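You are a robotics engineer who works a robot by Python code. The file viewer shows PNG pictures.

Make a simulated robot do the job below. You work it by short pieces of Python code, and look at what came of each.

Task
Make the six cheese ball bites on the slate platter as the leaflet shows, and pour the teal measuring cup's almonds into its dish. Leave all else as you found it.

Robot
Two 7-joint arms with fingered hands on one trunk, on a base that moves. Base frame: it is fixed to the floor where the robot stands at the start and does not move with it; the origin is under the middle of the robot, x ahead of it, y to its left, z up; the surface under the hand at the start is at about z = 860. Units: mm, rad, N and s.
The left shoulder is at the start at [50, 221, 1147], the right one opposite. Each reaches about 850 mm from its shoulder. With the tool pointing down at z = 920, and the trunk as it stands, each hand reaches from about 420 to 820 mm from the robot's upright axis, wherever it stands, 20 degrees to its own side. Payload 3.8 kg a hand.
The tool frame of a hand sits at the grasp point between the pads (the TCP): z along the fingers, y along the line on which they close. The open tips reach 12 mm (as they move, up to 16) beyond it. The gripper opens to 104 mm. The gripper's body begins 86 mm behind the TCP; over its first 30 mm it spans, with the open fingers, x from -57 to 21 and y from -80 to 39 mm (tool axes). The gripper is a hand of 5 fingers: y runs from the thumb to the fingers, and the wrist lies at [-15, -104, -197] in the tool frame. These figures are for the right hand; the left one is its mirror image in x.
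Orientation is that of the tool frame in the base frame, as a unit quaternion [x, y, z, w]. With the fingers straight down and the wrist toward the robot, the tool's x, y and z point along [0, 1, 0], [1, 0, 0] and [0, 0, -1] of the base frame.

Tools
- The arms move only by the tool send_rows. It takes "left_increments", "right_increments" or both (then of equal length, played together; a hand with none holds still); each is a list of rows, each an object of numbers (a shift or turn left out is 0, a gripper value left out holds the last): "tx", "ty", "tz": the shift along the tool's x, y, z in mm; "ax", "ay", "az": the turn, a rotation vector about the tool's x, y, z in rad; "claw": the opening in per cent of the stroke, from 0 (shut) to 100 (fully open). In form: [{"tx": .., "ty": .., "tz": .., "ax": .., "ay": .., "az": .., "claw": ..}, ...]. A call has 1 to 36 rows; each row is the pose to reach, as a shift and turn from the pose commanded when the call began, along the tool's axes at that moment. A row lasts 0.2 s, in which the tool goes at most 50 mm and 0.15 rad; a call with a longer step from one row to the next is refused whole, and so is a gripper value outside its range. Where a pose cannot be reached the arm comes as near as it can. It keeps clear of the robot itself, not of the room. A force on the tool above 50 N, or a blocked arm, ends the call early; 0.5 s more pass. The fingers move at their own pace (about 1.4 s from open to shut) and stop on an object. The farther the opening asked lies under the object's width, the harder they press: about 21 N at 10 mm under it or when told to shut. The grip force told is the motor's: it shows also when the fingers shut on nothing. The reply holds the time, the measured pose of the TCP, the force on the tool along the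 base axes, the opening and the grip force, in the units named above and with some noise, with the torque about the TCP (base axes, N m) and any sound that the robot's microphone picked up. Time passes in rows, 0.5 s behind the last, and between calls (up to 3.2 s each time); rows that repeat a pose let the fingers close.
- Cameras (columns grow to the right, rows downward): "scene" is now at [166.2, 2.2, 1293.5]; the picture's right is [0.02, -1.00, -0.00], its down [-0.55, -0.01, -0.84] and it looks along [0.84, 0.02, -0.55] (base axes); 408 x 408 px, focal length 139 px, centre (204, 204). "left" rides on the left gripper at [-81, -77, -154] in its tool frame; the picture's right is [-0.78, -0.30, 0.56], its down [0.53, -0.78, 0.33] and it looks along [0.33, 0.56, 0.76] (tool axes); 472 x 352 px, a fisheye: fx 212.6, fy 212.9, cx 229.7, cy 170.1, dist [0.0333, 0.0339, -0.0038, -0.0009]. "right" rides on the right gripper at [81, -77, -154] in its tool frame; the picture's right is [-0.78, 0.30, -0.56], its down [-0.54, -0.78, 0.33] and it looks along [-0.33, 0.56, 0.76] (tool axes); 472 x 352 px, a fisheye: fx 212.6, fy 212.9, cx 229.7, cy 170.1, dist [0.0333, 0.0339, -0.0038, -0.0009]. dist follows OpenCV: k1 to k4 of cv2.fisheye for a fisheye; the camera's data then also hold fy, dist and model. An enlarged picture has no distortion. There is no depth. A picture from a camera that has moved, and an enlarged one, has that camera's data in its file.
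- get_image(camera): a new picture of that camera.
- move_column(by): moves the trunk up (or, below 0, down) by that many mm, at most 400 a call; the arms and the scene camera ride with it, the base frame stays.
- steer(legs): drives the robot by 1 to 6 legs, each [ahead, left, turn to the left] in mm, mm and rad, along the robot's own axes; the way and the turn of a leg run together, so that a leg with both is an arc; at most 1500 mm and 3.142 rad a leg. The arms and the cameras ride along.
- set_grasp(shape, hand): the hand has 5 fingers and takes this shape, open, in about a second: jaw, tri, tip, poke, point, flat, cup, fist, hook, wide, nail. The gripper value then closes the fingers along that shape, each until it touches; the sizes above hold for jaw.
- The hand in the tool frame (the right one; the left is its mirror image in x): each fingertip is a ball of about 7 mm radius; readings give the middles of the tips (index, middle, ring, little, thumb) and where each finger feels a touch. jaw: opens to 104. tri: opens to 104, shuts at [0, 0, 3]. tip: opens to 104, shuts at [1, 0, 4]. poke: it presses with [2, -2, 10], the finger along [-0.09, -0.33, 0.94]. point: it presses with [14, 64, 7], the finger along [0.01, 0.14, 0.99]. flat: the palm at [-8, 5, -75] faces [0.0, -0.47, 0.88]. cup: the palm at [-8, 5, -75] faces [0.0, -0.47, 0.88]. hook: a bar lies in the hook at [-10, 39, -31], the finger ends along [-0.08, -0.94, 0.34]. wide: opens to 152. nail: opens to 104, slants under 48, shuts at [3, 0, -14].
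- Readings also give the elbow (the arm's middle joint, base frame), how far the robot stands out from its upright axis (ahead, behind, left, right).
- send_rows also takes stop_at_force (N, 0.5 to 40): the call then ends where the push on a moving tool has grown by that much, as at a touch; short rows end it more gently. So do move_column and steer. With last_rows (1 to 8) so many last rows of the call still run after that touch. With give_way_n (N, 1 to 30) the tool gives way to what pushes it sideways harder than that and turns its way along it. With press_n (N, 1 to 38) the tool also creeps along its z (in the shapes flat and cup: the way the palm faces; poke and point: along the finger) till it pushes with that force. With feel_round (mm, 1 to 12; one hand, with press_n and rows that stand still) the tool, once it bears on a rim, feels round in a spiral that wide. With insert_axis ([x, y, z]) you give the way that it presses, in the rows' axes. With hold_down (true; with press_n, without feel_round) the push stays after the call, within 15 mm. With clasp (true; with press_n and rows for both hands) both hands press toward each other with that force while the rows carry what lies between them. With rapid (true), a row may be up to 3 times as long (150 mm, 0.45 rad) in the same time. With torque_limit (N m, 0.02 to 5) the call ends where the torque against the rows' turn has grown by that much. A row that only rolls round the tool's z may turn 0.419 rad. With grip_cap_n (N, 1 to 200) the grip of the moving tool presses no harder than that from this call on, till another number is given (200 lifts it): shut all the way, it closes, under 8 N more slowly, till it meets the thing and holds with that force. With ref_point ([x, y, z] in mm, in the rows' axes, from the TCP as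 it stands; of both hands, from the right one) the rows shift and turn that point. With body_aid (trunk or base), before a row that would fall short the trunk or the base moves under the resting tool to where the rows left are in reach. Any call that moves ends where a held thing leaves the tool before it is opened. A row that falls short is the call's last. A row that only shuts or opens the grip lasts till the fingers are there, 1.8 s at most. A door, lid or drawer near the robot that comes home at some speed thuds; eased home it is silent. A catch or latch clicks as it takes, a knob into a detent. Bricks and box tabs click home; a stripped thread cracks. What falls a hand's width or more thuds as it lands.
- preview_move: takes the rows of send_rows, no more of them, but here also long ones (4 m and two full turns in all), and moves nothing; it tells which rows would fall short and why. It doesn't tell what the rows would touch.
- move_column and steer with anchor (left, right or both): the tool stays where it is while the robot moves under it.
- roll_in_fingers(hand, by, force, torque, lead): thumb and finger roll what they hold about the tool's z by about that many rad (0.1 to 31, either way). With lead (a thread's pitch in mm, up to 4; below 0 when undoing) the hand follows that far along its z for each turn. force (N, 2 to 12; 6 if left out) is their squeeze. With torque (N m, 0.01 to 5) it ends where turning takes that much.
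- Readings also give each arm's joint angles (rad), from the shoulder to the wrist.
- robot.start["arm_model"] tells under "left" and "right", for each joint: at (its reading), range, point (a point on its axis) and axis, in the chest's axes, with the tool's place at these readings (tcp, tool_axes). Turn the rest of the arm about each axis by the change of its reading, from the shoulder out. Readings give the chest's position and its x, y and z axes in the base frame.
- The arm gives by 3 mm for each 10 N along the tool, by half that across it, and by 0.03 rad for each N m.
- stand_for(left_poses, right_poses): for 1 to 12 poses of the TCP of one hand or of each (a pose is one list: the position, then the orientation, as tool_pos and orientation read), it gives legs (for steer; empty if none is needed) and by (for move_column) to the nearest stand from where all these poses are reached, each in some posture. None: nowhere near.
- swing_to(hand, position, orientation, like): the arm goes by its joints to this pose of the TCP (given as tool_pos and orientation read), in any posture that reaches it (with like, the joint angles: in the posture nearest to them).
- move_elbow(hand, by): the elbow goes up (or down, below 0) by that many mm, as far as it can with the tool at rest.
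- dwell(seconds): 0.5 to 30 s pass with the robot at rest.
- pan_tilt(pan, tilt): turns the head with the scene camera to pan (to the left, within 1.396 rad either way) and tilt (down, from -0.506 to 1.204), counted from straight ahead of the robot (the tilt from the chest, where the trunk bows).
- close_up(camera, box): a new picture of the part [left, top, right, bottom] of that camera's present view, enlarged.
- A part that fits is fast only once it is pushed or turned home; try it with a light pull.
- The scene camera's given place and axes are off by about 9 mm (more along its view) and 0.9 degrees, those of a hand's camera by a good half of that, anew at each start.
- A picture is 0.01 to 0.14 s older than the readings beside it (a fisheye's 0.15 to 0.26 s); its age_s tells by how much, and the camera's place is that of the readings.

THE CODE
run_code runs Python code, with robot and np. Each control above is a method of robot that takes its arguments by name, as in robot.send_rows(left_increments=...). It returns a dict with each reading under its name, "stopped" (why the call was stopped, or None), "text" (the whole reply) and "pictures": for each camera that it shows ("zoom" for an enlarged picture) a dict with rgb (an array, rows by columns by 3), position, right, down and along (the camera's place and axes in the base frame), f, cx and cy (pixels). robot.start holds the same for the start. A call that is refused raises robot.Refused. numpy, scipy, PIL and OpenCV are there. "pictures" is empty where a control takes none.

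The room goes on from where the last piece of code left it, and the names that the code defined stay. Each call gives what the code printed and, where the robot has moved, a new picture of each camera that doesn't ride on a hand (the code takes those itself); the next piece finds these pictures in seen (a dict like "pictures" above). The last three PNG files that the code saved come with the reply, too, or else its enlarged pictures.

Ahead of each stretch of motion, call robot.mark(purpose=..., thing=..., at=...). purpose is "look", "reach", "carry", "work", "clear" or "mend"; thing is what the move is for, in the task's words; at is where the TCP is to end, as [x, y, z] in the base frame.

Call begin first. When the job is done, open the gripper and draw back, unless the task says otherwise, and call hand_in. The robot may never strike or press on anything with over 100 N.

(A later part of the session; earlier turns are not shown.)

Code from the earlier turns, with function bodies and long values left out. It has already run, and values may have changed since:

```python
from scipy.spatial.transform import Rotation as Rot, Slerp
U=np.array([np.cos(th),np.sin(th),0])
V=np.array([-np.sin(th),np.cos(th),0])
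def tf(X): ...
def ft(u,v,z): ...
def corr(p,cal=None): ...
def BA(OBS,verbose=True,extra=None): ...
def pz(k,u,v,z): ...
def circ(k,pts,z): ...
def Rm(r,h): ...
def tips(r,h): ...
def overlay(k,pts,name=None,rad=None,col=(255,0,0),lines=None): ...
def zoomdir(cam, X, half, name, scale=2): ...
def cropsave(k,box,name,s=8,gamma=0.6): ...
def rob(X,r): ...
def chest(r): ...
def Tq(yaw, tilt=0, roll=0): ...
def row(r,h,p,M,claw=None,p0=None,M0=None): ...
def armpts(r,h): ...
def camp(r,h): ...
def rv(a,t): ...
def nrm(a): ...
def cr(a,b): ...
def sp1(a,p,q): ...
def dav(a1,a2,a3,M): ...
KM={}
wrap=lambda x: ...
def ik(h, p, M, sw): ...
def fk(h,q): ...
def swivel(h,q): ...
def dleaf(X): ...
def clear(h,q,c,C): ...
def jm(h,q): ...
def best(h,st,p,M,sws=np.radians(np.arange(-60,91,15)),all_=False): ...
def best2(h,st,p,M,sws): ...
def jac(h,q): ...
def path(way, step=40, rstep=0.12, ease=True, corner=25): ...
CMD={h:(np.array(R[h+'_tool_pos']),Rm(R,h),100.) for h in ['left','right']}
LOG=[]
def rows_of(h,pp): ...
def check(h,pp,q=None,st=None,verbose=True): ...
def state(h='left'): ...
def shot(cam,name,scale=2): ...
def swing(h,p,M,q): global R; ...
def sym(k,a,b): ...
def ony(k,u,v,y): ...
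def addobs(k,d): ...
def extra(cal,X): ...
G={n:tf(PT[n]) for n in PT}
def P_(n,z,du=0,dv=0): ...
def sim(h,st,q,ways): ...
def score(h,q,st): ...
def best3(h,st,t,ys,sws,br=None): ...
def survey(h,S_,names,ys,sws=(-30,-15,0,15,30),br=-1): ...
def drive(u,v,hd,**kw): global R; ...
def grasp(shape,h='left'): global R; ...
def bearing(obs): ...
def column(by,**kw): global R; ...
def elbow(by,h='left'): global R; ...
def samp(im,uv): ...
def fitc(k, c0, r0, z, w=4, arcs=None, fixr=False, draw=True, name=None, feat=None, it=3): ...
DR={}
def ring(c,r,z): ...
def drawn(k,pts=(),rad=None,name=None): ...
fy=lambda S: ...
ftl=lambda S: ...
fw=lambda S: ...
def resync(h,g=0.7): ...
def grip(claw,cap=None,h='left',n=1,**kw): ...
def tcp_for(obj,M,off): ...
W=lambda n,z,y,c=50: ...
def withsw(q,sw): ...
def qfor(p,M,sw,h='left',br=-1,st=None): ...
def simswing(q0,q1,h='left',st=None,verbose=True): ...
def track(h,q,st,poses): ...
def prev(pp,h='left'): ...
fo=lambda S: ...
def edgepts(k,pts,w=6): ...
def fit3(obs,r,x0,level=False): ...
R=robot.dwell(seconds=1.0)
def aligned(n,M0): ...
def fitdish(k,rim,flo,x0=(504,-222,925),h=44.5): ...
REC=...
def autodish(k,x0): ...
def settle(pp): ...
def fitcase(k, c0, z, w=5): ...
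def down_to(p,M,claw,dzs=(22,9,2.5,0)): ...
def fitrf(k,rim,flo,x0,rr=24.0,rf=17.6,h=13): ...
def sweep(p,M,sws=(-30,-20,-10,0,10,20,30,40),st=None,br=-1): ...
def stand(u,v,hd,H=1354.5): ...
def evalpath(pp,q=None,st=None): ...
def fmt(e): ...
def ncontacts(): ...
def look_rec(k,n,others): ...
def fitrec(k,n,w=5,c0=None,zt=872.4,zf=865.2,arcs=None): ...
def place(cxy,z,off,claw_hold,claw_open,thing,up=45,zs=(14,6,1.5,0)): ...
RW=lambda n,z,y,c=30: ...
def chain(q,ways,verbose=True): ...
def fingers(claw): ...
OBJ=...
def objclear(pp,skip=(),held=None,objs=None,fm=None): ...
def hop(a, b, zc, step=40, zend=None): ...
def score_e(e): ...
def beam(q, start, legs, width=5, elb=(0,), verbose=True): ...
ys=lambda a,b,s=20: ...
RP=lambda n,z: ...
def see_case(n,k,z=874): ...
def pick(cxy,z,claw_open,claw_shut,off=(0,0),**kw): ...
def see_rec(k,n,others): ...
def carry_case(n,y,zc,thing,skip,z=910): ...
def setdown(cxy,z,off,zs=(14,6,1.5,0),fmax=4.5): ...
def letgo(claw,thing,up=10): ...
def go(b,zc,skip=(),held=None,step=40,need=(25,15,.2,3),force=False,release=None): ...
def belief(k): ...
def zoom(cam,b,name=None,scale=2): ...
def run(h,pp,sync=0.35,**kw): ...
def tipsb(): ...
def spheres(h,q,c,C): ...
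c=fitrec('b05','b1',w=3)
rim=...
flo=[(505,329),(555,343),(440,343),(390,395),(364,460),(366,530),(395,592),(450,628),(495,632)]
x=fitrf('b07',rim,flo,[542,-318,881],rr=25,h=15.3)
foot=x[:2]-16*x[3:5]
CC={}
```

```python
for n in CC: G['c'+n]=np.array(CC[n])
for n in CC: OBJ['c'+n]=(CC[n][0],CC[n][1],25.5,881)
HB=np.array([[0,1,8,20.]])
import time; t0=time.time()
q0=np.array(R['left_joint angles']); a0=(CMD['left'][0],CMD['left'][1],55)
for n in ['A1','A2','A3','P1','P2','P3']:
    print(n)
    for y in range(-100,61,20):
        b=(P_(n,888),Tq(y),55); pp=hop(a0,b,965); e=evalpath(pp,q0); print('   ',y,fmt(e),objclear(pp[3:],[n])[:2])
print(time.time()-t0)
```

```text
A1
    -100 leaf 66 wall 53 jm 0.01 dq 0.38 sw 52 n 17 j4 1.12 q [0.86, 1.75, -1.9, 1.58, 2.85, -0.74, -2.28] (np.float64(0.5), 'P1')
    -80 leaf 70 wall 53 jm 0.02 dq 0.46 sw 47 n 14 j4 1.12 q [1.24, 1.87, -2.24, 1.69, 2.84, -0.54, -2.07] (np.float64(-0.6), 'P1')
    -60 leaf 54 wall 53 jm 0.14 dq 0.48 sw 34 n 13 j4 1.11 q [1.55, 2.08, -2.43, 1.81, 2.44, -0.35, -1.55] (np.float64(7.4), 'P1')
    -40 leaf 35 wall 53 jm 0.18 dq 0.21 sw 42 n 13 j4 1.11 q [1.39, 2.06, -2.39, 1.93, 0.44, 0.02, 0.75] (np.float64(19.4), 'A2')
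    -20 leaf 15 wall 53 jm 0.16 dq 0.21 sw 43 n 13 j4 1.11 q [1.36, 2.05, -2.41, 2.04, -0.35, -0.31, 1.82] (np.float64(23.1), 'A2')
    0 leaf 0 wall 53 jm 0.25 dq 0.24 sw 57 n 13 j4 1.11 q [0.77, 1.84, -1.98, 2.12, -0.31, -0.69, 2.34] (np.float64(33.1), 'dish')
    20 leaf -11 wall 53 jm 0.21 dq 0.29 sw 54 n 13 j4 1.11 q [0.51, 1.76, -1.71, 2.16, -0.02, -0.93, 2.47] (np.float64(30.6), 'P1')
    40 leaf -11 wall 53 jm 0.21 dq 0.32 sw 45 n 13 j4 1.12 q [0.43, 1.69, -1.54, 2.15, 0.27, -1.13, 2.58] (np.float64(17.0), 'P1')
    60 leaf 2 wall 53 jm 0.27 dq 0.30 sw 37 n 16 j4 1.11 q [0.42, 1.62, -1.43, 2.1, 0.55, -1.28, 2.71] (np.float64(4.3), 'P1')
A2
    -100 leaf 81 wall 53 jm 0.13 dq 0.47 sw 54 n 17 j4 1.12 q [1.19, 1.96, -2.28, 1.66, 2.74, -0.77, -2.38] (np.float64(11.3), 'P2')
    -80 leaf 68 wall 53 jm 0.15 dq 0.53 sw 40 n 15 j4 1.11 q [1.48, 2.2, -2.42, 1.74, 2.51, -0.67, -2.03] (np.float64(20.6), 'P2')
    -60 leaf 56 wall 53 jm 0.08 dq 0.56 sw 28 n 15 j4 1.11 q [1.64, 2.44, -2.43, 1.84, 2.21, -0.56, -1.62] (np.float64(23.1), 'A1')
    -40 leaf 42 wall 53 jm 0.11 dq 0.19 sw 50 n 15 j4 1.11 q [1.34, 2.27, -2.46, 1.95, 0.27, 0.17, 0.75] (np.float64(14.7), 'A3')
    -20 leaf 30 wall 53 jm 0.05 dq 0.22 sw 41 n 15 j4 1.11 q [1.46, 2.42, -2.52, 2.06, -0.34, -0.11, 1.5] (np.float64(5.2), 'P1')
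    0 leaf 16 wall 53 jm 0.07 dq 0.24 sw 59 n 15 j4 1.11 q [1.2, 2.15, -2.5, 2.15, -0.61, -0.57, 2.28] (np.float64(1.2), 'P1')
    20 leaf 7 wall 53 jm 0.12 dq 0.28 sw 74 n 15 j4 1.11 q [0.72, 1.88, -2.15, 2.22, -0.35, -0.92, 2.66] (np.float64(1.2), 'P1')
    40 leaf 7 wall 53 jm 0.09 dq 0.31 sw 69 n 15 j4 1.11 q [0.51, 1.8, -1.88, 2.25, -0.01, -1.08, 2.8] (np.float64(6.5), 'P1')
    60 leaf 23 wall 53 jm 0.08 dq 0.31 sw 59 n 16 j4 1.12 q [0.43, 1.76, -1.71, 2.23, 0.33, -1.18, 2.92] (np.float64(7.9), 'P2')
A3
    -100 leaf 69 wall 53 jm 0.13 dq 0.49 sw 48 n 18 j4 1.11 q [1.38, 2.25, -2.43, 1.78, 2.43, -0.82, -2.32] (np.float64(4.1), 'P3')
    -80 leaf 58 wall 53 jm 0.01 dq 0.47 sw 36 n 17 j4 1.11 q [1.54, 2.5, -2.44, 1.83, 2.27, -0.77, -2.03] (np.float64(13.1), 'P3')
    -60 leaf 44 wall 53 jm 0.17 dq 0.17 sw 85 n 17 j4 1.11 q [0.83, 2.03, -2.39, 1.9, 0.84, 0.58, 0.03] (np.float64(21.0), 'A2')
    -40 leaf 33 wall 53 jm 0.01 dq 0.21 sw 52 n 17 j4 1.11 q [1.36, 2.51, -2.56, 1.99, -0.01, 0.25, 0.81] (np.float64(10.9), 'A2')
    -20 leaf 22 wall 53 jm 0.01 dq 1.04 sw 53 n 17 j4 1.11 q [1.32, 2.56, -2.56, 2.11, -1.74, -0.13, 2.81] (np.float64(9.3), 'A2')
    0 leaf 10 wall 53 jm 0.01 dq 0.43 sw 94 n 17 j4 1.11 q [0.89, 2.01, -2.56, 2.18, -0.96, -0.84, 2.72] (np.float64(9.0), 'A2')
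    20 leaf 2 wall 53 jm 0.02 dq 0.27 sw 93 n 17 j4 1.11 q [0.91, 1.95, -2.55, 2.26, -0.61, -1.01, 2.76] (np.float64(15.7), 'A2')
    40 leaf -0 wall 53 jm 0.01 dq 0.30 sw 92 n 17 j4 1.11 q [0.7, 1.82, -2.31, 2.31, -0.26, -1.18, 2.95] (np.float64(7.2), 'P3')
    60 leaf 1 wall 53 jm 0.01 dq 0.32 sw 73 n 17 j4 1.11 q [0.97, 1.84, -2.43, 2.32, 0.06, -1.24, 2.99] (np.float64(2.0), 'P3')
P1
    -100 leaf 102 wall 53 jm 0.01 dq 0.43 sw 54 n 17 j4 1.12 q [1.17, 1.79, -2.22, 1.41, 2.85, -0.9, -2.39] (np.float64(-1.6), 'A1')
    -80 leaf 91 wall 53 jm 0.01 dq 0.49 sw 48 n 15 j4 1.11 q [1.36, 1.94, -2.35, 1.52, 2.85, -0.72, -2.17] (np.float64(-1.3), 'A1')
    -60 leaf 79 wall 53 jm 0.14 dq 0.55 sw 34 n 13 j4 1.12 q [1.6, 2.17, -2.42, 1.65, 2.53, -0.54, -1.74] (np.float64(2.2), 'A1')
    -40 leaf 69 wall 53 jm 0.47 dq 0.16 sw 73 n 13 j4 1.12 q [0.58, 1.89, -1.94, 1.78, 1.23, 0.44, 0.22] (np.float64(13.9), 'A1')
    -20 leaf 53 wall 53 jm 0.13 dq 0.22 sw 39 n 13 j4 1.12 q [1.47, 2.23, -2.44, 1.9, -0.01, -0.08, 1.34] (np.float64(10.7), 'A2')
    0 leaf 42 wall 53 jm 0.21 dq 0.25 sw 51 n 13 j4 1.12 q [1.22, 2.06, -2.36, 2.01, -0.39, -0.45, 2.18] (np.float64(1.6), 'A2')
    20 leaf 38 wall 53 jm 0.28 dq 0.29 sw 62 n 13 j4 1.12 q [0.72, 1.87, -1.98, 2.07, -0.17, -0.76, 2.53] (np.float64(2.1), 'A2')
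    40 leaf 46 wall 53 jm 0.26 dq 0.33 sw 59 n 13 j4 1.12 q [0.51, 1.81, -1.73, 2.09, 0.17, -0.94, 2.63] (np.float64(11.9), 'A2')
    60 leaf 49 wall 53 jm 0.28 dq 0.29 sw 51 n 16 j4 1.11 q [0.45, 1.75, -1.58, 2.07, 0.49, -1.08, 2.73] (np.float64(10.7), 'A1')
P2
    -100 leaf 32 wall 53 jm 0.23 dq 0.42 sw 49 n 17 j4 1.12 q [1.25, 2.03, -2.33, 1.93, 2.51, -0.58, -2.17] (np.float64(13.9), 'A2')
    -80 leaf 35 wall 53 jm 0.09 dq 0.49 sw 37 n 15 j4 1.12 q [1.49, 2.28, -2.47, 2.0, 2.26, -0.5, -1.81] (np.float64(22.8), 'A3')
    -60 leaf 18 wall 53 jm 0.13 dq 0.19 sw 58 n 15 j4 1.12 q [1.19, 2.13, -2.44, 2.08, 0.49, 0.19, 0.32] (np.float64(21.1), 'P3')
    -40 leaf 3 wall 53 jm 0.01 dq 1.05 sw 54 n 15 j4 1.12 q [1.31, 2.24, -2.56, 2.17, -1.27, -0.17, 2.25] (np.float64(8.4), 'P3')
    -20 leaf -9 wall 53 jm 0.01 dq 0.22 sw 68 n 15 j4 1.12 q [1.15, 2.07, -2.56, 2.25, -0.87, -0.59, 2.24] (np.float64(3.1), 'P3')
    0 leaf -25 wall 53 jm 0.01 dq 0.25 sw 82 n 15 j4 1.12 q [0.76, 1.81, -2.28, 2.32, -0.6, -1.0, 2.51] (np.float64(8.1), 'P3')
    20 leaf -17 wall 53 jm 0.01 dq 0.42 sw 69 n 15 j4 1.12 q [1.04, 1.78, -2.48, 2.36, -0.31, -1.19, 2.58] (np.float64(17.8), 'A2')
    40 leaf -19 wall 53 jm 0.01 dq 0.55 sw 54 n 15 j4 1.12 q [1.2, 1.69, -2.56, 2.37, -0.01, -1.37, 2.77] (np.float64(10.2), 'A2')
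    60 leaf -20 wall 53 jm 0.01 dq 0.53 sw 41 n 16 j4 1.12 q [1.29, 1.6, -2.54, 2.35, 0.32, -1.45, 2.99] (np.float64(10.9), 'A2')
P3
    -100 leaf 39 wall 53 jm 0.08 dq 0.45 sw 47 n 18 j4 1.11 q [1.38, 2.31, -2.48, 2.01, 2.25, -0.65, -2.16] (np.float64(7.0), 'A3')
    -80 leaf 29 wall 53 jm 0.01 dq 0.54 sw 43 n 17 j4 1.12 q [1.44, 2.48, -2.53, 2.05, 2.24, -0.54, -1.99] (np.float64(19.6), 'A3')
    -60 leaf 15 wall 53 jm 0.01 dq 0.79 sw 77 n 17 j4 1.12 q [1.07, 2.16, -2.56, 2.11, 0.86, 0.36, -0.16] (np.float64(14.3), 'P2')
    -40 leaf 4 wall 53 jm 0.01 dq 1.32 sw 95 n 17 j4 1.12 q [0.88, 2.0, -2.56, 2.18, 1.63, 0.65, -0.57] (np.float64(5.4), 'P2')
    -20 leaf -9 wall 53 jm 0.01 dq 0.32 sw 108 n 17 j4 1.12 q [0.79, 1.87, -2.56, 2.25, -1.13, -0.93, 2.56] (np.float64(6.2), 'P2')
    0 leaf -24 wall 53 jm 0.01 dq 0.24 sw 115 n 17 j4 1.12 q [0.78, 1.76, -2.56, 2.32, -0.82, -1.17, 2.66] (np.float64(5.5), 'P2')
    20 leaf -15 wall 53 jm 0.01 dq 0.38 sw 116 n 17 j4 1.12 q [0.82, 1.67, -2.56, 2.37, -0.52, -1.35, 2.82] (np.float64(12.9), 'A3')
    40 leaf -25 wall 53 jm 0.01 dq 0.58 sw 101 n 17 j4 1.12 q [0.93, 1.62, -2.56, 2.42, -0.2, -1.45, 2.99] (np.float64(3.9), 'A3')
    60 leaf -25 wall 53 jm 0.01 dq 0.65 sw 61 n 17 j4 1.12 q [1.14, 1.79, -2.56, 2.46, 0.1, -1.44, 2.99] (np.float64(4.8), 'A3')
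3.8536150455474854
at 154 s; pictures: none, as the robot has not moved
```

```python
print(KM['left']['rg']); st=chest(R); P=fk('left',np.array(R['left_joint angles']))[2]; print('shoulder',tf(st[0]+st[1]@P[1]),'elbow',tf(st[0]+st[1]@P[3]),'wrist',tf(st[0]+st[1]@P[5]))
def table(pos,tilt=0,roll=0,st=None,yaws=range(-140,41,20),sws=(-45,-30,-15,0,15,30,45,60),br=None):
    st=st or chest(R); c,C=st
    for sw in sws:
        s=f'  sw{sw:4d}:'
        for y in yaws:
            o=[(score('left',q,st),q) for q in ik('left',C.T@(pos-c),C.T@Tq(y,tilt,roll),np.radians(sw)) if (br is None or np.sign(q[5])==br) and q[1]>0 and q[0]>-1.15]
            if o: b=max(o,key=lambda x:x[0]); s+=f' {b[0]:4.0f}{"-" if b[1][5]<0 else "+"}'
            else: s+='     .'
        print(s)
print('          '+''.join(f'{y:5d} ' for y in range(-140,41,20)))
for n in ['A1','A3','P3']:
    for tl in (0,-20):
        print(n,tl); table(P_(n,888),tl)
for n in ['f1','b3']:
    for tl in (0,-20):
        print(n,tl); table(RP(n,895),tl)
```

```text
[[-1.15  2.97]
 [-0.4   2.57]
 [-2.57  2.57]
 [ 0.03  2.51]
 [-2.86  2.86]
 [-2.01  2.01]
 [-3.    3.  ]]
shoulder [ -62.3  -308.26 1354.67] elbow [ 173.63 -164.3  1255.81] wrist [ 440.43 -276.59 1098.91]
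           -140  -120  -100   -80   -60   -40   -20     0    20    40 
A1 0
  sw -45:    4+   31+   63+   70+   75+   86+   53+   18-   -5-  -11-
  sw -30:   35+   60+   69+   70+   75+   66-   53-   18-   -5-  -11-
  sw -15:   54+   60+   69+   57-   44-   34-   26-   18-   -5-  -11-
  sw   0:   54+   60+   42-   23-   10-    1-     .     .     .  -11-
  sw  15:   39-   31-    4- -156- -176- -190- -194-     .     .     .
  sw  30:    4-     . -103- -124- -142- -154- -155- -143-     .     .
  sw  45:  -37-  -54-  -74-  -94- -110+ -120+ -119- -106-  -80-  -55-
  sw  60:  -69-    0+  -64+  -75+  -87-  -93-  -92-  -80-  -70-  -82-
A1 -20
  sw -45:   42+   47-   55-   57-   65-   50-   30-   18-   25-   50-
  sw -30:   45-   47-   55-   57-   65-   50-   30-   18-   25-   50-
  sw -15:   45-   47-   55-   57-   53-   48-   30-   18-   25-   45-
  sw   0:   42-   36-   30-   23-   17-   12-    9-    7-    8-   11-
  sw  15:     . -115- -122- -130- -136- -141- -144- -143- -140- -133-
  sw  30:  -75-  -82-  -90-  -97- -103- -108- -110- -109- -105-  -98-
  sw  45:  -64-  -67-  -72-  -77-  -82-  -85-  -86-  -85-  -82-  -77-
  sw  60:   20-   27-    7-  -86-  -86-  -87-  -88-  -89-  -89-    5-
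A3 0
  sw -45:     .     .   18+     .     .     .     .     .     .     .
  sw -30:    9+   29+   54+   64-     .     .     .     .     .     .
  sw -15:   39-   35-   31-   26-   23-     .     .     .     .     .
  sw   0:    5-    0-     .     .     .     .     .     .     .     .
  sw  15: -194- -213-     .     .     .     .     .     .     .     .
  sw  30: -162- -182- -204- -228-     .     .     .     .     .     .
  sw  45: -130- -150- -172- -194- -217-     .     .     .     .     .
  sw  60: -102- -120- -140- -161+ -181+     .     .     .     .     .
A3 -20
  sw -45:     .     .     .     .     .     .     .     .     .     .
  sw -30:   52-   52-   52-   52-     .     .     .     .     .     .
  sw -15:   16-   16-   15-   14-   13-   11-    9-     .     .     .
  sw   0:     .     .     .     .     .     .     .     .     .     .
  sw  15: -224-     .     .     .     .     .     .     .     .     .
  sw  30: -189- -196- -204- -213- -222-     .     .     .     .     .
  sw  45: -155- -162- -170- -179- -187- -194- -199- -201- -199- -194-
  sw  60: -126- -132- -139- -146- -153- -159- -163- -164- -162- -156-
P3 0
  sw -45:     .     .     .     .     .     .     .     .     .     .
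  sw -30:   22+   42+     .     .     .     .     .     .     .     .
  sw -15:   27-   23-   19-     .     .     .     .     .     .     .
  sw   0:     .     .     .     .     .     .     .     .     .     .
  sw  15: -202- -227-     .     .     .     .     .     .     .     .
  sw  30: -164- -191- -218-     .     .     .     .     .     .     .
  sw  45: -129- -154- -181- -208-     .     .     .     .     .     .
  sw  60:  -99- -121- -145- -170-     .     .     .     .     .     .
P3 -20
  sw -45:     .     .     .     .     .     .     .     .     .     .
  sw -30:   34-     .     .     .     .     .     .     .     .     .
  sw -15:    2-    2-    2-    1-     .     .     .     .     .     .
  sw   0:     .     .     .     .     .     .     .     .     .     .
  sw  15: -224-     .     .     .     .     .     .     .     .     .
  sw  30: -184- -194- -206- -217- -228-     .     .     .     .     .
  sw  45: -145- -155- -166- -177- -188- -196-     .     .     .     .
  sw  60: -113- -122- -131- -141- -149- -156- -160- -160- -155- -145-
f1 0
  sw -45:     .     .     .   69-   99-   95-   74-   50-   29-   16-
  sw -30:     .     .     .   76-  107-  106-   89-   65-   47-   36-
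  sw -15:     .     .     .   76-   79-   80-   81-   78-   60-   52-
  sw   0:     .     .     .   68-   53-   48-   47-   46-   50-   61-
  sw  15:     .     .     .   57-   33-   21-   17-   20-   31-   50-
  sw  30:     .     .     .   55+   27-   12-   10-   19-   37-   59-
  sw  45:     .     .     .   62+   39+   -1+     .     .     .    6-
  sw  60:     .     .     .    9+     .     .     .     .     .     .
f1 -20
  sw -45:   28-   32-   38-   47-   56-   65-   70-   65-   59-   53-
  sw -30:   34-   47-   56-   66-   77-   86-   90-   86-   80-   74-
  sw -15:   34-   48-   67-   85-   85-   81-   80-   79-   80-   82-
  sw   0:   34-   48-   67-   76-   67-   61-   57-   56-   57-   60-
  sw  15:   34-   48-   67-   68-   58-   50-   45-   43-   45-   50-
  sw  30:   34-   48-   67-   71-   60-   53-   48-   48-   50-   56-
  sw  45:   34-   48-   62+   53-   43-   33-   24-   19-   16-   17-
  sw  60:    9-    5+     .     .     .     .     .     .     .     .
b3 0
  sw -45:     .     .     .     .     .    4-    1-  -15-  -24-    6-
  sw -30:     .     .     .     .     .   18-   18-    9-   -1-   10-
  sw -15:     .     .     .     .     .   34-   37-   28-   18-   10-
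  sw   0:     .     .     .     .     .   50-   56-   49-   38-   10-
  sw  15:     .     .     .     .     .   54-   61+   69-   58-   10-
  sw  30:     .     .     .     .     .   42-   43-   70+   70+   10-
  sw  45:     .     .     .     .     .   32+   22-   41-   44-   10-
  sw  60:     .     .     .     .     .     .     .     .     .    1-
b3 -20
  sw -45:     .     .     .     .     .     .     .     .     .     .
  sw -30:     .     .     .     .     .     .     .     .     .     .
  sw -15:     .     .     .     .     .     .     .     .     .     .
  sw   0:     .     .     .     .     .     .     .     .     .     .
  sw  15:     .     .     .     .     .     .     .     .     .     .
  sw  30:     .     .     .     .     .     .     .     .     .     .
  sw  45:     .     .     .     .     .     .     .     .     .     .
  sw  60:     .     .     .     .     .     .     .     .     .     .
at 154 s; pictures: none, as the robot has not moved
```

```python
def jpath(qa,qb,claw=30,held=None,skip=(),n=21,st=None):
    c,C=st or chest(R); Q=[qa+(qb-qa)*t for t in np.linspace(0,1,n)]; pp=[]
    for q in Q:
        p,M,_,_=fk('left',q); pp.append((c+C@p,C@M,claw))
    cl=np.array([clear('left',q,c,C) for q in Q]); z=np.array([p[2] for p,_,_ in pp])
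    return dict(leaf=cl[:,0].min(),wall=cl[:,1].min(),zmin=z.min(),zmax=z.max(),obj=objclear(pp,skip,held)[:2],dq=np.abs(qb-qa).max(),tilt=max(np.degrees(np.arccos(-M[2,2])) for _,M,_ in pp),pp=pp)
def fj(e): return f"leaf {e['leaf']:.0f} wall {e['wall']:.0f} z {e['zmin']:.0f}..{e['zmax']:.0f} obj {e['obj']} dq {e['dq']:.2f} tilt {e['tilt']:.0f}"
q0=np.array(R['left_joint angles'])
for a,ya,sa,b,yb,sb in [('A1',-60,-20,'f3',-40,0),('A1',-40,-25,'f3',-30,0),('A2',-70,-25,'b2',-40,0),('A3',-90,-25,'f1',-60,-15),('P1',-60,-20,'b3',-25,10),('P2',-90,-25,'b1',-20,-10),('P3',-110,-22,'f2',-60,-10)]:
    qa=qfor(P_(a,950),Tq(ya),sa); qb=qfor(RP(b,950),Tq(yb),sb)
    if qa is None or qb is None: print(a,b,qa,qb); continue
    print(a,b,qa,qb,fj(jpath(qa,qb,30,HB,[a])))
```

```text
code117:8: RuntimeWarning: invalid value encountered in arccos
  return dict(leaf=cl[:,0].min(),wall=cl[:,1].min(),zmin=z.min(),zmax=z.max(),obj=objclear(pp,skip,held)[:2],dq=np.abs(qb-qa).max(),tilt=max(np.degrees(np.arccos(-M[2,2])) for _,M,_ in pp),pp=pp)
A1 f3 [-0.96  0.46  0.89  1.96  1.48 -1.09 -1.04] [ 0.74  1.16 -1.07  1.41  1.12 -0.61  0.29] leaf -39 wall 115 z 917..950 obj (np.float64(-16.0), 's5') dq 1.97 tilt nan
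A1 f3 [-0.94  0.32  0.89  2.09  1.23 -0.99 -0.67] [ 0.75  1.16 -1.1   1.46  0.9  -0.68  0.65] leaf -37 wall 118 z 927..950 obj (np.float64(-19.6), 's6') dq 1.99 tilt nan
A2 b2 [-0.94  0.24  1.07  1.94  1.53 -1.4  -1.42] [ 0.83  1.09 -1.08  0.98  1.61 -0.62 -0.33] leaf -29 wall 40 z 899..950 obj (np.float64(-15.3), 's5') dq 2.15 tilt nan
A3 f1 [-0.96  0.12  1.14  1.96  1.51 -1.68 -1.8 ] [ 0.02  1.11 -0.07  1.24  1.63 -0.9  -0.87] leaf 7 wall 116 z 906..950 obj (np.float64(-22.7), 's1') dq 1.21 tilt nan
P1 b3 [-0.96  0.45  1.01  1.8   1.59 -1.2  -1.23] [ 1.15  0.99 -1.56  1.04  1.21 -0.56  0.51] leaf -22 wall 44 z 876..950 obj (np.float64(-19.7), 's6') dq 2.56 tilt nan
P2 b1 [-0.97  0.21  0.94  2.12  1.48 -1.5  -1.55] [ 0.38  1.13 -0.51  1.14  1.12 -0.69  0.18] leaf -36 wall 47 z 881..950 obj (np.float64(-17.9), 's3') dq 1.73 tilt nan
P3 f2 [-1.03  0.1   0.98  2.16  1.44 -1.72 -1.92] [ 0.3   1.14 -0.46  1.28  1.6  -0.78 -0.67] leaf -67 wall 116 z 904..950 obj (np.float64(-21.6), 's4') dq 1.44 tilt nan
at 154 s; pictures: none, as the robot has not moved
```

```python
def lite(a,b,zc,q,st):
    pp=hop(a,b,zc,step=70); return evalpath(pp,q,st)
def trip(st,ball,case,tl,yc,sw,ybs=(-120,-100,-80,-60,-40,-20,0,20,40),rl=0):
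    a=(RP(case,900),Tq(yc,tl,rl),40); q=qfor(a[0],a[1],sw,st=st)
    if q is None: return (-99,)
    c0=clear('left',q,*st)
    if c0[0]<25 or q[3]<.5: return (-50,)
    o=[]
    for y in ybs:
        e=lite(a,(P_(ball,888),Tq(y,tl,rl),50),965,q,st); o.append((round(min(e['jm']*200,e['leaf']+10,(e['j4']-.35)*200,80)),y,yc,sw,round(e['jm'],2),round(e['leaf'])))
    return max(o)
t0=time.time()
for S_ in [(-206,-479,-37.8),(-215,-520,-28),(-215,-560,-28),(-215,-540,-18)]:
    st=stand(*S_)
    for tl in (0,15):
        s=f'{S_} tilt {tl}:'
        for ball,case in [('P3','f2'),('P1','b3')]:
            s+=f' {ball}{case} {max(trip(st,ball,case,tl,yc,sw) for yc in (-30,) for sw in (-20,0,25))}'
        print(s,round(time.time()-t0))
```

```text
(-206, -479, -37.8) tilt 0: P3f2 (7, -120, -30, 25, np.float64(0.1), -3) P1b3 (41, -40, -30, 0, np.float64(0.48), 31) 3
(-206, -479, -37.8) tilt 15: P3f2 (6, -120, -30, 25, np.float64(0.03), 0) P1b3 (33, -120, -30, -20, np.float64(0.16), 60) 7
(-215, -520, -28) tilt 0: P3f2 (7, -120, -30, 25, np.float64(0.25), -3) P1b3 (-99,) 8
(-215, -520, -28) tilt 15: P3f2 (10, -120, -30, 25, np.float64(0.32), 0) P1b3 (33, -120, -30, 0, np.float64(0.25), 60) 11
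(-215, -560, -28) tilt 0: P3f2 (7, -120, -30, 25, np.float64(0.26), -3) P1b3 (-50,) 12
(-215, -560, -28) tilt 15: P3f2 (10, -120, -30, 25, np.float64(0.48), 0) P1b3 (-50,) 14
(-215, -540, -18) tilt 0: P3f2 (7, -120, -30, 25, np.float64(0.45), -3) P1b3 (-99,) 15
(-215, -540, -18) tilt 15: P3f2 (10, -120, -30, 25, np.float64(0.37), 0) P1b3 (-99,) 16
at 154 s; pictures: none, as the robot has not moved
```

```python
def hopv(a,b,zc,via=None,Mv=None,step=40):
    # like hop, by way of via=(u,v) with orientation Mv (or the one in between)
    if via is None: return hop(a,b,zc,step)
    pa,Ma,ca=a; pb,Mb,cb=b; pv=ft(via[0],via[1],zc); La=np.linalg.norm((pv-pa)[:2]); Lb=np.linalg.norm((pb-pv)[:2])
    if Mv is None: Mv=Slerp([0,1],Rot.from_matrix([Ma,Mb]))(La/(La+Lb)).as_matrix()
    s1=Slerp([0,1],Rot.from_matrix([Ma,Mv])); s2=Slerp([0,1],Rot.from_matrix([Mv,Mb])); f1=min(.4,30/La); f2=min(.4,30/Lb); way=[a]
    if pa[2]<zc-25: way.append((np.array([*pa[:2],max(pa[2]+20,zc-22)]),Ma,ca))
    way+=[(np.array([*(pa+(pv-pa)*f1)[:2],zc]),s1(f1*.7).as_matrix(),cb),(pv,Mv,cb),(np.array([*(pb+(pv-pb)*f2)[:2],zc]),s2(1-f2*.5).as_matrix(),cb)]
    if pb[2]<zc-25: way.append((np.array([*pb[:2],max(pb[2]+15,zc-22)]),Mb,cb))
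    return path(way+[b],step=step,corner=18)
def trip(st,ball,case,tl,yc,sw,ybs=(-130,-110,-90,-70,-50,-30),vias=((260,-190),),rl=0,all_=False):
    a=(RP(case,900),Tq(yc,tl,rl),40); q=qfor(a[0],a[1],sw,st=st)
    if q is None: return (-99,)
    c0=clear('left',q,*st)
    if c0[0]<25 or q[3]<.5: return (-50,)
    o=[]
    for y in ybs:
      for via in vias:
        e=evalpath(hopv(a,(P_(ball,888),Tq(y,tl,rl),50),965,via,step=70),q,st); o.append((round(min(e['jm']*200,e['leaf']+10,(e['j4']-.35)*200,80)),y,yc,sw,via,float(round(e['jm'],2)),round(e['leaf']),round(e['sw']),e['q'].round(1).tolist()))
    return o if all_ else max(o)
t0=time.time()
for S_ in [(-206,-479,-37.8),(-206,-540,-37.8),(-215,-520,-30)]:
    st=stand(*S_)
    for tl in (0,15):
        print(S_,'tilt',tl,round(time.time()-t0))
        for ball,case in [('P3','f2'),('A3','f1'),('P2','b1')]:
            print('   ',ball,case,max(trip(st,ball,case,tl,yc,sw) for yc in (-20,) for sw in (-10,10,30)))
```

```text
(-206, -479, -37.8) tilt 0 0
    P3 f2 (40, -130, -20, 10, (260, -190), 0.28, 30, 56, [1.1, 2.0, -2.3, 2.0, 2.3, -0.7, -2.4])
    A3 f1 (58, -110, -20, 10, (260, -190), 0.42, 48, 102, [-0.5, 1.9, -1.3, 1.8, 0.5, 0.8, -0.2])
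    P2 b1 (53, -130, -20, 30, (260, -190), 0.28, 43, 43, [1.3, 1.9, -2.3, 1.9, 2.2, -0.8, -2.3])
(-206, -479, -37.8) tilt 15 6
    P3 f2 (4, -30, -20, 10, (260, -190), 0.08, -6, 135, [0.1, 1.6, -2.1, 2.1, -1.4, -1.4, 2.7])
    A3 f1 (2, -30, -20, 30, (260, -190), 0.01, 17, 123, [0.6, 1.7, -2.6, 1.9, -1.5, -1.3, 2.9])
    P2 b1 (63, -130, -20, 10, (260, -190), 0.59, 53, 73, [-0.5, 1.7, -0.8, 1.6, -0.1, 1.0, 0.3])
(-206, -540, -37.8) tilt 0 10
    P3 f2 (33, -90, -20, 10, (260, -190), 0.45, 23, 107, [-0.1, 1.8, -1.7, 1.9, 0.8, 0.8, -0.3])
    A3 f1 (65, -130, -20, 10, (260, -190), 0.47, 55, 105, [-0.6, 1.9, -1.1, 1.6, 0.3, 0.9, -0.3])
    P2 b1 (49, -30, -20, 10, (260, -190), 0.29, 39, 99, [0.3, 1.9, -2.0, 2.1, 1.8, 0.8, -0.3])
(-206, -540, -37.8) tilt 15 13
    P3 f2 (15, -130, -20, 30, (260, -190), 0.07, 16, 14, [1.9, 2.5, -2.5, 1.6, -1.3, 1.6, 0.7])
    A3 f1 (2, -30, -20, 30, (260, -190), 0.01, 17, 131, [0.5, 1.6, -2.6, 1.8, -1.5, -1.4, 3.0])
    P2 b1 (80, -90, -20, 10, (260, -190), 0.59, 72, 102, [-0.5, 1.7, -1.3, 1.6, 0.7, 1.1, -0.0])
(-215, -520, -30) tilt 0 17
    P3 f2 (40, -130, -20, 10, (260, -190), 0.24, 30, 56, [0.9, 1.9, -2.0, 1.9, 2.4, -0.8, -2.5])
    A3 f1 (39, -130, -20, 30, (260, -190), 0.2, 55, 41, [1.5, 1.9, -2.4, 1.6, 2.2, -1.1, -2.5])
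    P2 b1 (60, -110, -20, 30, (260, -190), 0.3, 50, 42, [1.3, 1.9, -2.3, 1.8, 2.4, -0.8, -2.2])
(-215, -520, -30) tilt 15 21
    P3 f2 (26, -130, -20, 30, (260, -190), 0.39, 16, 64, [0.6, 1.7, -1.8, 1.6, -0.4, 1.1, 0.4])
    A3 f1 (13, -90, -20, 30, (260, -190), 0.07, 32, 17, [2.0, 2.4, -2.5, 1.4, -0.9, 1.3, 0.9])
    P2 b1 (18, -130, -20, -10, (260, -190), 0.09, 53, 17, [-0.9, 1.2, 0.2, 1.5, 2.1, -1.5, -2.3])
at 154 s; pictures: none, as the robot has not moved
```

```python
for i,(h,q0_,pp,R_) in enumerate(LOG):
    if h!='left' or len(pp)<9: continue
    Q=track(h,q0_,chest(R_),[(p,M) for p,M,_ in pp]); qr=np.array(R_['left_joint angles'])
    print(i,len(pp),'q0',np.round(q0_,1).tolist(),'pred',Q[-1].round(1).tolist(),'real',qr.round(1).tolist(),'err %.2f'%np.abs(Q[-1]-qr).max(),'jm %.2f'%np.array([jm(h,q) for q in Q]).min(),'minj6 %.2f'%np.abs(Q[:,5]).min(), 'q2max %.2f'%Q[:,1].max())
```

```text
4 21 q0 [1.4, 1.3, -1.7, 1.4, 2.3, -0.9, -1.3] pred [1.7, 2.1, -2.2, 1.2, 2.1, -0.4, -0.6] real [1.7, 2.2, -2.2, 1.2, 2.1, -0.5, -0.6] err 0.04 jm 0.32 minj6 0.34 q2max 2.15
16 17 q0 [1.6, 2.2, -2.0, 1.4, 2.0, -0.6, -0.7] pred [1.6, 1.3, -2.3, 1.6, 2.5, -0.6, -1.6] real [1.5, 1.4, -2.2, 1.6, 2.4, -0.6, -1.6] err 0.12 jm 0.24 minj6 0.62 q2max 2.20
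18 13 q0 [1.2, 1.3, -2.0, 1.4, 2.5, -0.6, -1.7] pred [1.8, 1.7, -2.6, 1.2, 2.9, -0.6, -1.6] real [-0.5, 0.9, 0.5, 1.2, 1.7, -1.0, -1.2] err 3.04 jm 0.01 minj6 0.56 q2max 1.70
21 10 q0 [-0.8, 1.1, 0.5, 1.3, 2.0, -0.8, -1.2] pred [0.6, 0.9, -0.6, 1.1, 1.0, -0.8, 0.1] real [0.6, 0.9, -0.5, 1.1, 1.0, -0.8, 0.1] err 0.03 jm 0.36 minj6 0.67 q2max 1.36
27 11 q0 [0.9, 1.1, -1.3, 1.0, 1.6, -0.5, -0.2] pred [0.7, 1.5, -1.6, 1.1, 1.5, -0.2, 0.6] real [0.7, 1.6, -1.5, 1.1, 1.5, -0.2, 0.6] err 0.07 jm 0.94 minj6 0.22 q2max 1.62
29 12 q0 [0.6, 1.4, -1.5, 1.0, 1.7, -0.2, 0.5] pred [0.8, 1.4, -1.4, 1.4, 0.9, -0.4, 0.8] real [0.7, 1.4, -1.3, 1.4, 0.9, -0.4, 0.8] err 0.06 jm 0.91 minj6 0.18 q2max 1.66
31 12 q0 [0.7, 1.4, -1.3, 1.4, 0.9, -0.3, 0.9] pred [0.6, 1.7, -1.5, 1.9, 0.3, -0.7, 2.0] real [0.7, 1.8, -1.6, 1.9, 0.3, -0.7, 2.0] err 0.04 jm 0.56 minj6 0.34 q2max 1.79
33 12 q0 [0.7, 1.6, -1.6, 1.8, 0.2, -0.7, 2.1] pred [0.8, 1.2, -1.3, 1.1, 1.0, -0.5, 0.8] real [0.8, 1.2, -1.3, 1.1, 1.0, -0.5, 0.8] err 0.01 jm 0.54 minj6 0.53 q2max 1.81
35 14 q0 [0.8, 1.1, -1.3, 1.0, 1.0, -0.5, 0.8] pred [0.8, 1.9, -1.8, 1.8, 0.2, -0.5, 2.1] real [0.8, 1.9, -1.8, 1.8, 0.2, -0.5, 2.1] err 0.01 jm 0.60 minj6 0.49 q2max 1.94
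37 14 q0 [0.8, 1.7, -1.9, 1.7, 0.0, -0.5, 2.3] pred [0.7, 1.3, -1.3, 1.4, 0.9, -0.5, 0.8] real [0.8, 1.3, -1.3, 1.4, 0.9, -0.5, 0.8] err 0.04 jm 0.57 minj6 0.49 q2max 1.95
39 27 q0 [0.7, 1.2, -1.3, 1.4, 0.8, -0.4, 0.8] pred [1.0, 0.2, -1.7, 1.5, 0.3, -1.3, 1.5] real [1.0, 0.2, -1.6, 1.5, 0.3, -1.3, 1.5] err 0.01 jm 0.29 minj6 0.44 q2max 1.45
41 27 q0 [0.9, 0.1, -1.7, 1.4, 0.3, -1.2, 1.6] pred [0.9, 0.9, -1.1, 0.9, 1.2, -0.6, 0.2] real [0.9, 0.9, -1.1, 0.9, 1.2, -0.6, 0.1] err 0.02 jm 0.27 minj6 0.56 q2max 1.15
43 9 q0 [0.8, 0.8, -1.1, 0.8, 1.2, -0.5, 0.1] pred [0.7, 1.2, -1.1, 1.1, 1.2, -0.5, 0.4] real [0.7, 1.2, -1.1, 1.1, 1.2, -0.5, 0.4] err 0.03 jm 0.76 minj6 0.51 q2max 1.21
at 154 s; pictures: none, as the robot has not moved
```

```python
import os; print(os.cpu_count())
def yaw_of(M): y=M[:,1]; return np.degrees(np.arctan2(y@V,y@U))
def mkpath(a,b,zc,via,fr,step=40):
    Mv=None if via is None else Slerp([0,1],Rot.from_matrix([a[1],b[1]]))(fr).as_matrix()
    return hopv(a,b,zc,via,Mv,step)
def sc2(e): return min(e['jm']*160,e['leaf']+15,e['wall']+25,(e['j4']-.35)*200,65)-40*max(0,e['dq']-.3)
def beam2(states,nm,pos,claw,zc,yaws,skip,vias,width=5,tl=0,frs=(.35,.65,.9),st=None):
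    new=[]; okY=[y for y in yaws if objclear([(pos,Tq(y,tl),50)],skip)[0]>6] or yaws
    for s,cost,q,a,hist in states:
        for y in okY:
            b=(pos,Tq(y,tl),claw)
            for via in vias:
                for fr in (frs if via is not None and abs(y-yaw_of(a[1]))>25 else (.5,)):
                    pp=mkpath(a,b,zc,via,fr,step=60); e=evalpath(pp,q,st); e['dq']*=.75; s_=sc2(e)
                    new.append((min(s,s_),cost+e['n']*.5-s_*.1,e['q'],b,hist+[(nm,y,via,fr,e)]))
    new.sort(key=lambda x:-x[0]+x[1]); out=[]
    for x in new:
        if all(np.abs(x[2]-o[2]).max()>.25 for o in out): out.append(x)
        if len(out)>=width: break
    return out
def show(S,n=1):
    for s in S[:n]:
        print('score %.0f'%s[0])
        for nm,y,via,fr,e in s[4]: print('  ',nm,y,via,fr,fmt(e))
t0=time.time(); S0=[(65,0,np.array(R['left_joint angles']),(CMD['left'][0],CMD['left'][1],55),[])]
YB=[-130,-110,-90,-70,-50,-30,-10]; VI=[None,(300,-200),(330,-150)]
S1=beam2(S0,'A1',P_('A1',888),50,965,YB,['A1'],VI,width=6); show(S1,6); print(time.time()-t0)
```

```text
2
score 65
   A1 -50 (300, -200) 0.65 leaf 51 wall 54 jm 0.50 dq 0.19 sw 59 n 10 j4 1.15 q [0.82, 1.88, -2.0, 1.87, 1.0, 0.26, 0.26]
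score 61
   A1 -50 None 0.5 leaf 46 wall 54 jm 0.50 dq 0.29 sw 74 n 9 j4 1.15 q [0.08, 1.85, -1.43, 1.87, 1.36, 0.43, 0.04]
score 51
   A1 -130 (300, -200) 0.35 leaf 56 wall 54 jm 0.36 dq 0.44 sw 43 n 20 j4 1.15 q [1.31, 1.65, -2.21, 1.47, 2.46, -1.04, -2.38]
score 44
   A1 -50 (300, -200) 0.35 leaf 40 wall 54 jm 0.27 dq 0.22 sw 47 n 11 j4 1.15 q [1.24, 1.98, -2.29, 1.87, 0.24, 0.16, 0.89]
score 42
   A1 -10 (300, -200) 0.5 leaf 30 wall 54 jm 0.26 dq 0.25 sw 49 n 9 j4 1.15 q [1.18, 1.95, -2.31, 2.08, -0.37, -0.5, 2.08]
score 27
   A1 -130 None 0.5 leaf 56 wall 54 jm 0.17 dq 0.24 sw 48 n 20 j4 1.15 q [0.48, 1.64, -1.45, 1.47, 2.56, -1.01, -2.43]
2.112107515335083
at 154 s; pictures: none, as the robot has not moved
```

```python
YC={'f1':[-70,-50,-30,-10],'f2':[-70,-50,-30,-10],'f3':[-70,-50,-30,-10],'b1':[-20,-5,10],'b2':[-50,-35,-20,-5],'b3':[-40,-25,-10,5]}
def seq(S,names,width=5):
    for n in names:
        if n[0] in 'AP': S=beam2(S,n,P_(n,888),50,965,YB,[n],VI,width)
        else: S=beam2(S,n,RP(n,895),30,965,YC[n],['c'+n],VI,width)
    return S
t0=time.time(); S2=seq(S1,['f3','A2','b2','A3','f1']); show(S2,2); print(time.time()-t0)
```

```text
score 53
   A1 -50 (300, -200) 0.65 leaf 51 wall 54 jm 0.50 dq 0.19 sw 59 n 10 j4 1.15 q [0.82, 1.88, -2.0, 1.87, 1.0, 0.26, 0.26]
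   f3 -10 (330, -150) 0.35 leaf 38 wall 128 jm 0.50 dq 0.18 sw 6 n 12 j4 1.36 q [0.88, 1.04, -1.39, 1.36, 0.6, -0.76, 1.28]
   A2 -50 (330, -150) 0.65 leaf 40 wall 128 jm 0.42 dq 0.21 sw 77 n 12 j4 1.45 q [0.71, 1.95, -2.15, 1.89, 1.09, 0.49, 0.08]
   b2 -20 (300, -200) 0.35 leaf 43 wall 46 jm 0.40 dq 0.18 sw -1 n 11 j4 0.96 q [0.74, 0.99, -1.05, 0.96, 1.08, -0.54, 0.39]
   A3 -50 (330, -150) 0.35 leaf 74 wall 46 jm 0.38 dq 0.18 sw 101 n 13 j4 1.07 q [0.45, 1.9, -2.19, 1.95, 1.31, 0.75, -0.19]
   f1 -30 (300, -200) 0.5 leaf 45 wall 119 jm 0.38 dq 0.22 sw 11 n 11 j4 1.35 q [0.19, 1.3, -0.69, 1.35, 1.24, -0.4, 0.2]
score 53
   A1 -50 (300, -200) 0.65 leaf 51 wall 54 jm 0.50 dq 0.19 sw 59 n 10 j4 1.15 q [0.82, 1.88, -2.0, 1.87, 1.0, 0.26, 0.26]
   f3 -10 (330, -150) 0.35 leaf 38 wall 128 jm 0.50 dq 0.18 sw 6 n 12 j4 1.36 q [0.88, 1.04, -1.39, 1.36, 0.6, -0.76, 1.28]
   A2 -50 (330, -150) 0.65 leaf 40 wall 128 jm 0.42 dq 0.21 sw 77 n 12 j4 1.45 q [0.71, 1.95, -2.15, 1.89, 1.09, 0.49, 0.08]
   b2 -20 (300, -200) 0.35 leaf 43 wall 46 jm 0.40 dq 0.18 sw -1 n 11 j4 0.96 q [0.74, 0.99, -1.05, 0.96, 1.08, -0.54, 0.39]
   A3 -50 (330, -150) 0.35 leaf 74 wall 46 jm 0.38 dq 0.18 sw 101 n 13 j4 1.07 q [0.45, 1.9, -2.19, 1.95, 1.31, 0.75, -0.19]
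   f1 -10 (330, -150) 0.35 leaf 67 wall 128 jm 0.40 dq 0.35 sw 24 n 12 j4 1.45 q [0.9, 1.37, -1.58, 1.45, 0.68, -0.47, 1.27]
55.828420639038086
at 154 s; pictures: none, as the robot has not moved
```

```python
t0=time.time(); S3=seq(S2,['P1','b3','P2','b1','P3','f2']); show(S3,2); print(time.time()-t0)
```

```text
score 53
   A1 -50 (300, -200) 0.65 leaf 51 wall 54 jm 0.50 dq 0.19 sw 59 n 10 j4 1.15 q [0.82, 1.88, -2.0, 1.87, 1.0, 0.26, 0.26]
   f3 -10 (330, -150) 0.35 leaf 38 wall 128 jm 0.50 dq 0.18 sw 6 n 12 j4 1.36 q [0.88, 1.04, -1.39, 1.36, 0.6, -0.76, 1.28]
   A2 -50 (330, -150) 0.65 leaf 40 wall 128 jm 0.42 dq 0.21 sw 77 n 12 j4 1.45 q [0.71, 1.95, -2.15, 1.89, 1.09, 0.49, 0.08]
   b2 -20 (300, -200) 0.35 leaf 43 wall 46 jm 0.40 dq 0.18 sw -1 n 11 j4 0.96 q [0.74, 0.99, -1.05, 0.96, 1.08, -0.54, 0.39]
   A3 -50 (330, -150) 0.35 leaf 74 wall 46 jm 0.38 dq 0.18 sw 101 n 13 j4 1.07 q [0.45, 1.9, -2.19, 1.95, 1.31, 0.75, -0.19]
   f1 -30 (300, -200) 0.5 leaf 45 wall 119 jm 0.38 dq 0.22 sw 11 n 11 j4 1.35 q [0.19, 1.3, -0.69, 1.35, 1.24, -0.4, 0.2]
   P1 -50 (300, -200) 0.5 leaf 48 wall 119 jm 0.49 dq 0.25 sw 80 n 9 j4 1.43 q [0.25, 1.85, -1.68, 1.72, 1.08, 0.56, 0.3]
   b3 -10 (330, -150) 0.35 leaf 44 wall 52 jm 0.50 dq 0.19 sw -7 n 12 j4 0.90 q [0.85, 0.82, -1.12, 0.9, 0.76, -0.68, 0.83]
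   P2 -90 (330, -150) 0.35 leaf 59 wall 52 jm 0.41 dq 0.36 sw 85 n 18 j4 1.02 q [-0.14, 1.88, -1.36, 1.96, 0.76, 0.54, -0.03]
   b1 10 (330, -150) 0.35 leaf 59 wall 55 jm 0.43 dq 0.16 sw -12 n 18 j4 1.06 q [0.48, 0.99, -0.67, 1.06, 0.59, -0.81, 1.03]
   P3 -90 (300, -200) 0.65 leaf 58 wall 55 jm 0.33 dq 0.18 sw 82 n 18 j4 1.16 q [0.69, 1.96, -2.2, 2.03, 0.42, 0.46, 0.03]
   f2 -70 (330, -150) 0.5 leaf 88 wall 119 jm 0.35 dq 0.33 sw -8 n 13 j4 1.00 q [0.48, 1.03, -0.68, 1.0, -1.31, 0.81, 2.04]
score 53
   A1 -50 (300, -200) 0.65 leaf 51 wall 54 jm 0.50 dq 0.19 sw 59 n 10 j4 1.15 q [0.82, 1.88, -2.0, 1.87, 1.0, 0.26, 0.26]
   f3 -10 (330, -150) 0.35 leaf 38 wall 128 jm 0.50 dq 0.18 sw 6 n 12 j4 1.36 q [0.88, 1.04, -1.39, 1.36, 0.6, -0.76, 1.28]
   A2 -50 (330, -150) 0.65 leaf 40 wall 128 jm 0.42 dq 0.21 sw 77 n 12 j4 1.45 q [0.71, 1.95, -2.15, 1.89, 1.09, 0.49, 0.08]
   b2 -20 (300, -200) 0.35 leaf 43 wall 46 jm 0.40 dq 0.18 sw -1 n 11 j4 0.96 q [0.74, 0.99, -1.05, 0.96, 1.08, -0.54, 0.39]
   A3 -50 (330, -150) 0.35 leaf 74 wall 46 jm 0.38 dq 0.18 sw 101 n 13 j4 1.07 q [0.45, 1.9, -2.19, 1.95, 1.31, 0.75, -0.19]
   f1 -10 (330, -150) 0.35 leaf 67 wall 128 jm 0.40 dq 0.35 sw 24 n 12 j4 1.45 q [0.9, 1.37, -1.58, 1.45, 0.68, -0.47, 1.27]
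   P1 -50 (330, -150) 0.35 leaf 66 wall 128 jm 0.46 dq 0.14 sw 66 n 11 j4 1.53 q [0.84, 1.91, -2.11, 1.72, 0.72, 0.43, 0.52]
   b3 -10 (330, -150) 0.65 leaf 57 wall 52 jm 0.48 dq 0.18 sw 7 n 14 j4 0.90 q [1.02, 0.85, -1.47, 0.9, 0.9, -0.61, 0.94]
   P2 -70 (330, -150) 0.35 leaf 59 wall 52 jm 0.33 dq 0.25 sw 80 n 16 j4 1.02 q [0.43, 1.89, -1.89, 2.04, 1.05, 0.45, -0.15]
   b1 -5 (300, -200) 0.35 leaf 56 wall 54 jm 0.33 dq 0.16 sw -1 n 13 j4 1.04 q [0.54, 1.08, -0.85, 1.04, 0.87, -0.61, 0.72]
   P3 -90 (330, -150) 0.35 leaf 85 wall 54 jm 0.34 dq 0.19 sw 90 n 16 j4 1.15 q [0.42, 1.9, -2.0, 2.03, 0.66, 0.51, -0.16]
   f2 -10 (330, -150) 0.65 leaf 54 wall 128 jm 0.34 dq 0.22 sw 13 n 16 j4 1.44 q [0.81, 1.22, -1.38, 1.44, 0.63, -0.64, 1.26]
70.5615930557251
at 154 s; pictures: none, as the robot has not moved
```

```python
def go2(b,zc,via=None,fr=.5,skip=(),held=None,step=40,need=(25,15,.24,3),release=None,dry=False,**kw):
    a=CMD['left']; pre=[]
    if release is not None: pre=[(a[0],a[1],release),(a[0]+[0,0,8],a[1],release)]; a=pre[-1]
    pp=pre+settle(mkpath(a,b,zc,via,fr,step)); e=evalpath(pp); oc_=objclear(pp[len(pre)+(1 if pre else 0):],skip,held); print('plan',fmt(e),'obj',oc_)
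    if dry or e['leaf']<need[0] or e['wall']<need[1] or e['jm']<need[2] or oc_[0]<need[3]: print('NOT RUN'); return False
    run('left',pp,**kw); return not R['stopped']
robot.mark(purpose='reach',thing='almond cheese ball',at=P_('A1',887).tolist())
M=Tq(-50)
if go2((tcp_for(P_('A1',925),M,[0.3,.8,0]),M,56),965,(300,-200),.65,['cb1'],grip_cap_n=5):
    zoomdir('left',P_('A1',885),50,'b13'); shot('left','b14')
```

```text
plan leaf 52 wall 53 jm 0.50 dq 0.17 sw 59 n 13 j4 1.12 q [0.67, 1.99, -1.84, 1.97, 0.9, 0.24, 0.39] obj (np.float64(21.6), 'A1', 12, 11)
t=157.0 stop=None tcp [ 239.16 -199.03  923.8 ] err [ 0.14 -2.18 -1.2 ] rot [ 2.03 -3.44  0.42] yaw -50.0 F [-0.3, 0.3, -0.1] w 57.3 g 0.1 sw 59 clr [ 80.41 343.49] q [0.7, 1.98, -1.86, 1.97, 0.9, 0.24, 0.37] H 1356.0
at 157 s; pictures: scene, b13.png, b14.png
```

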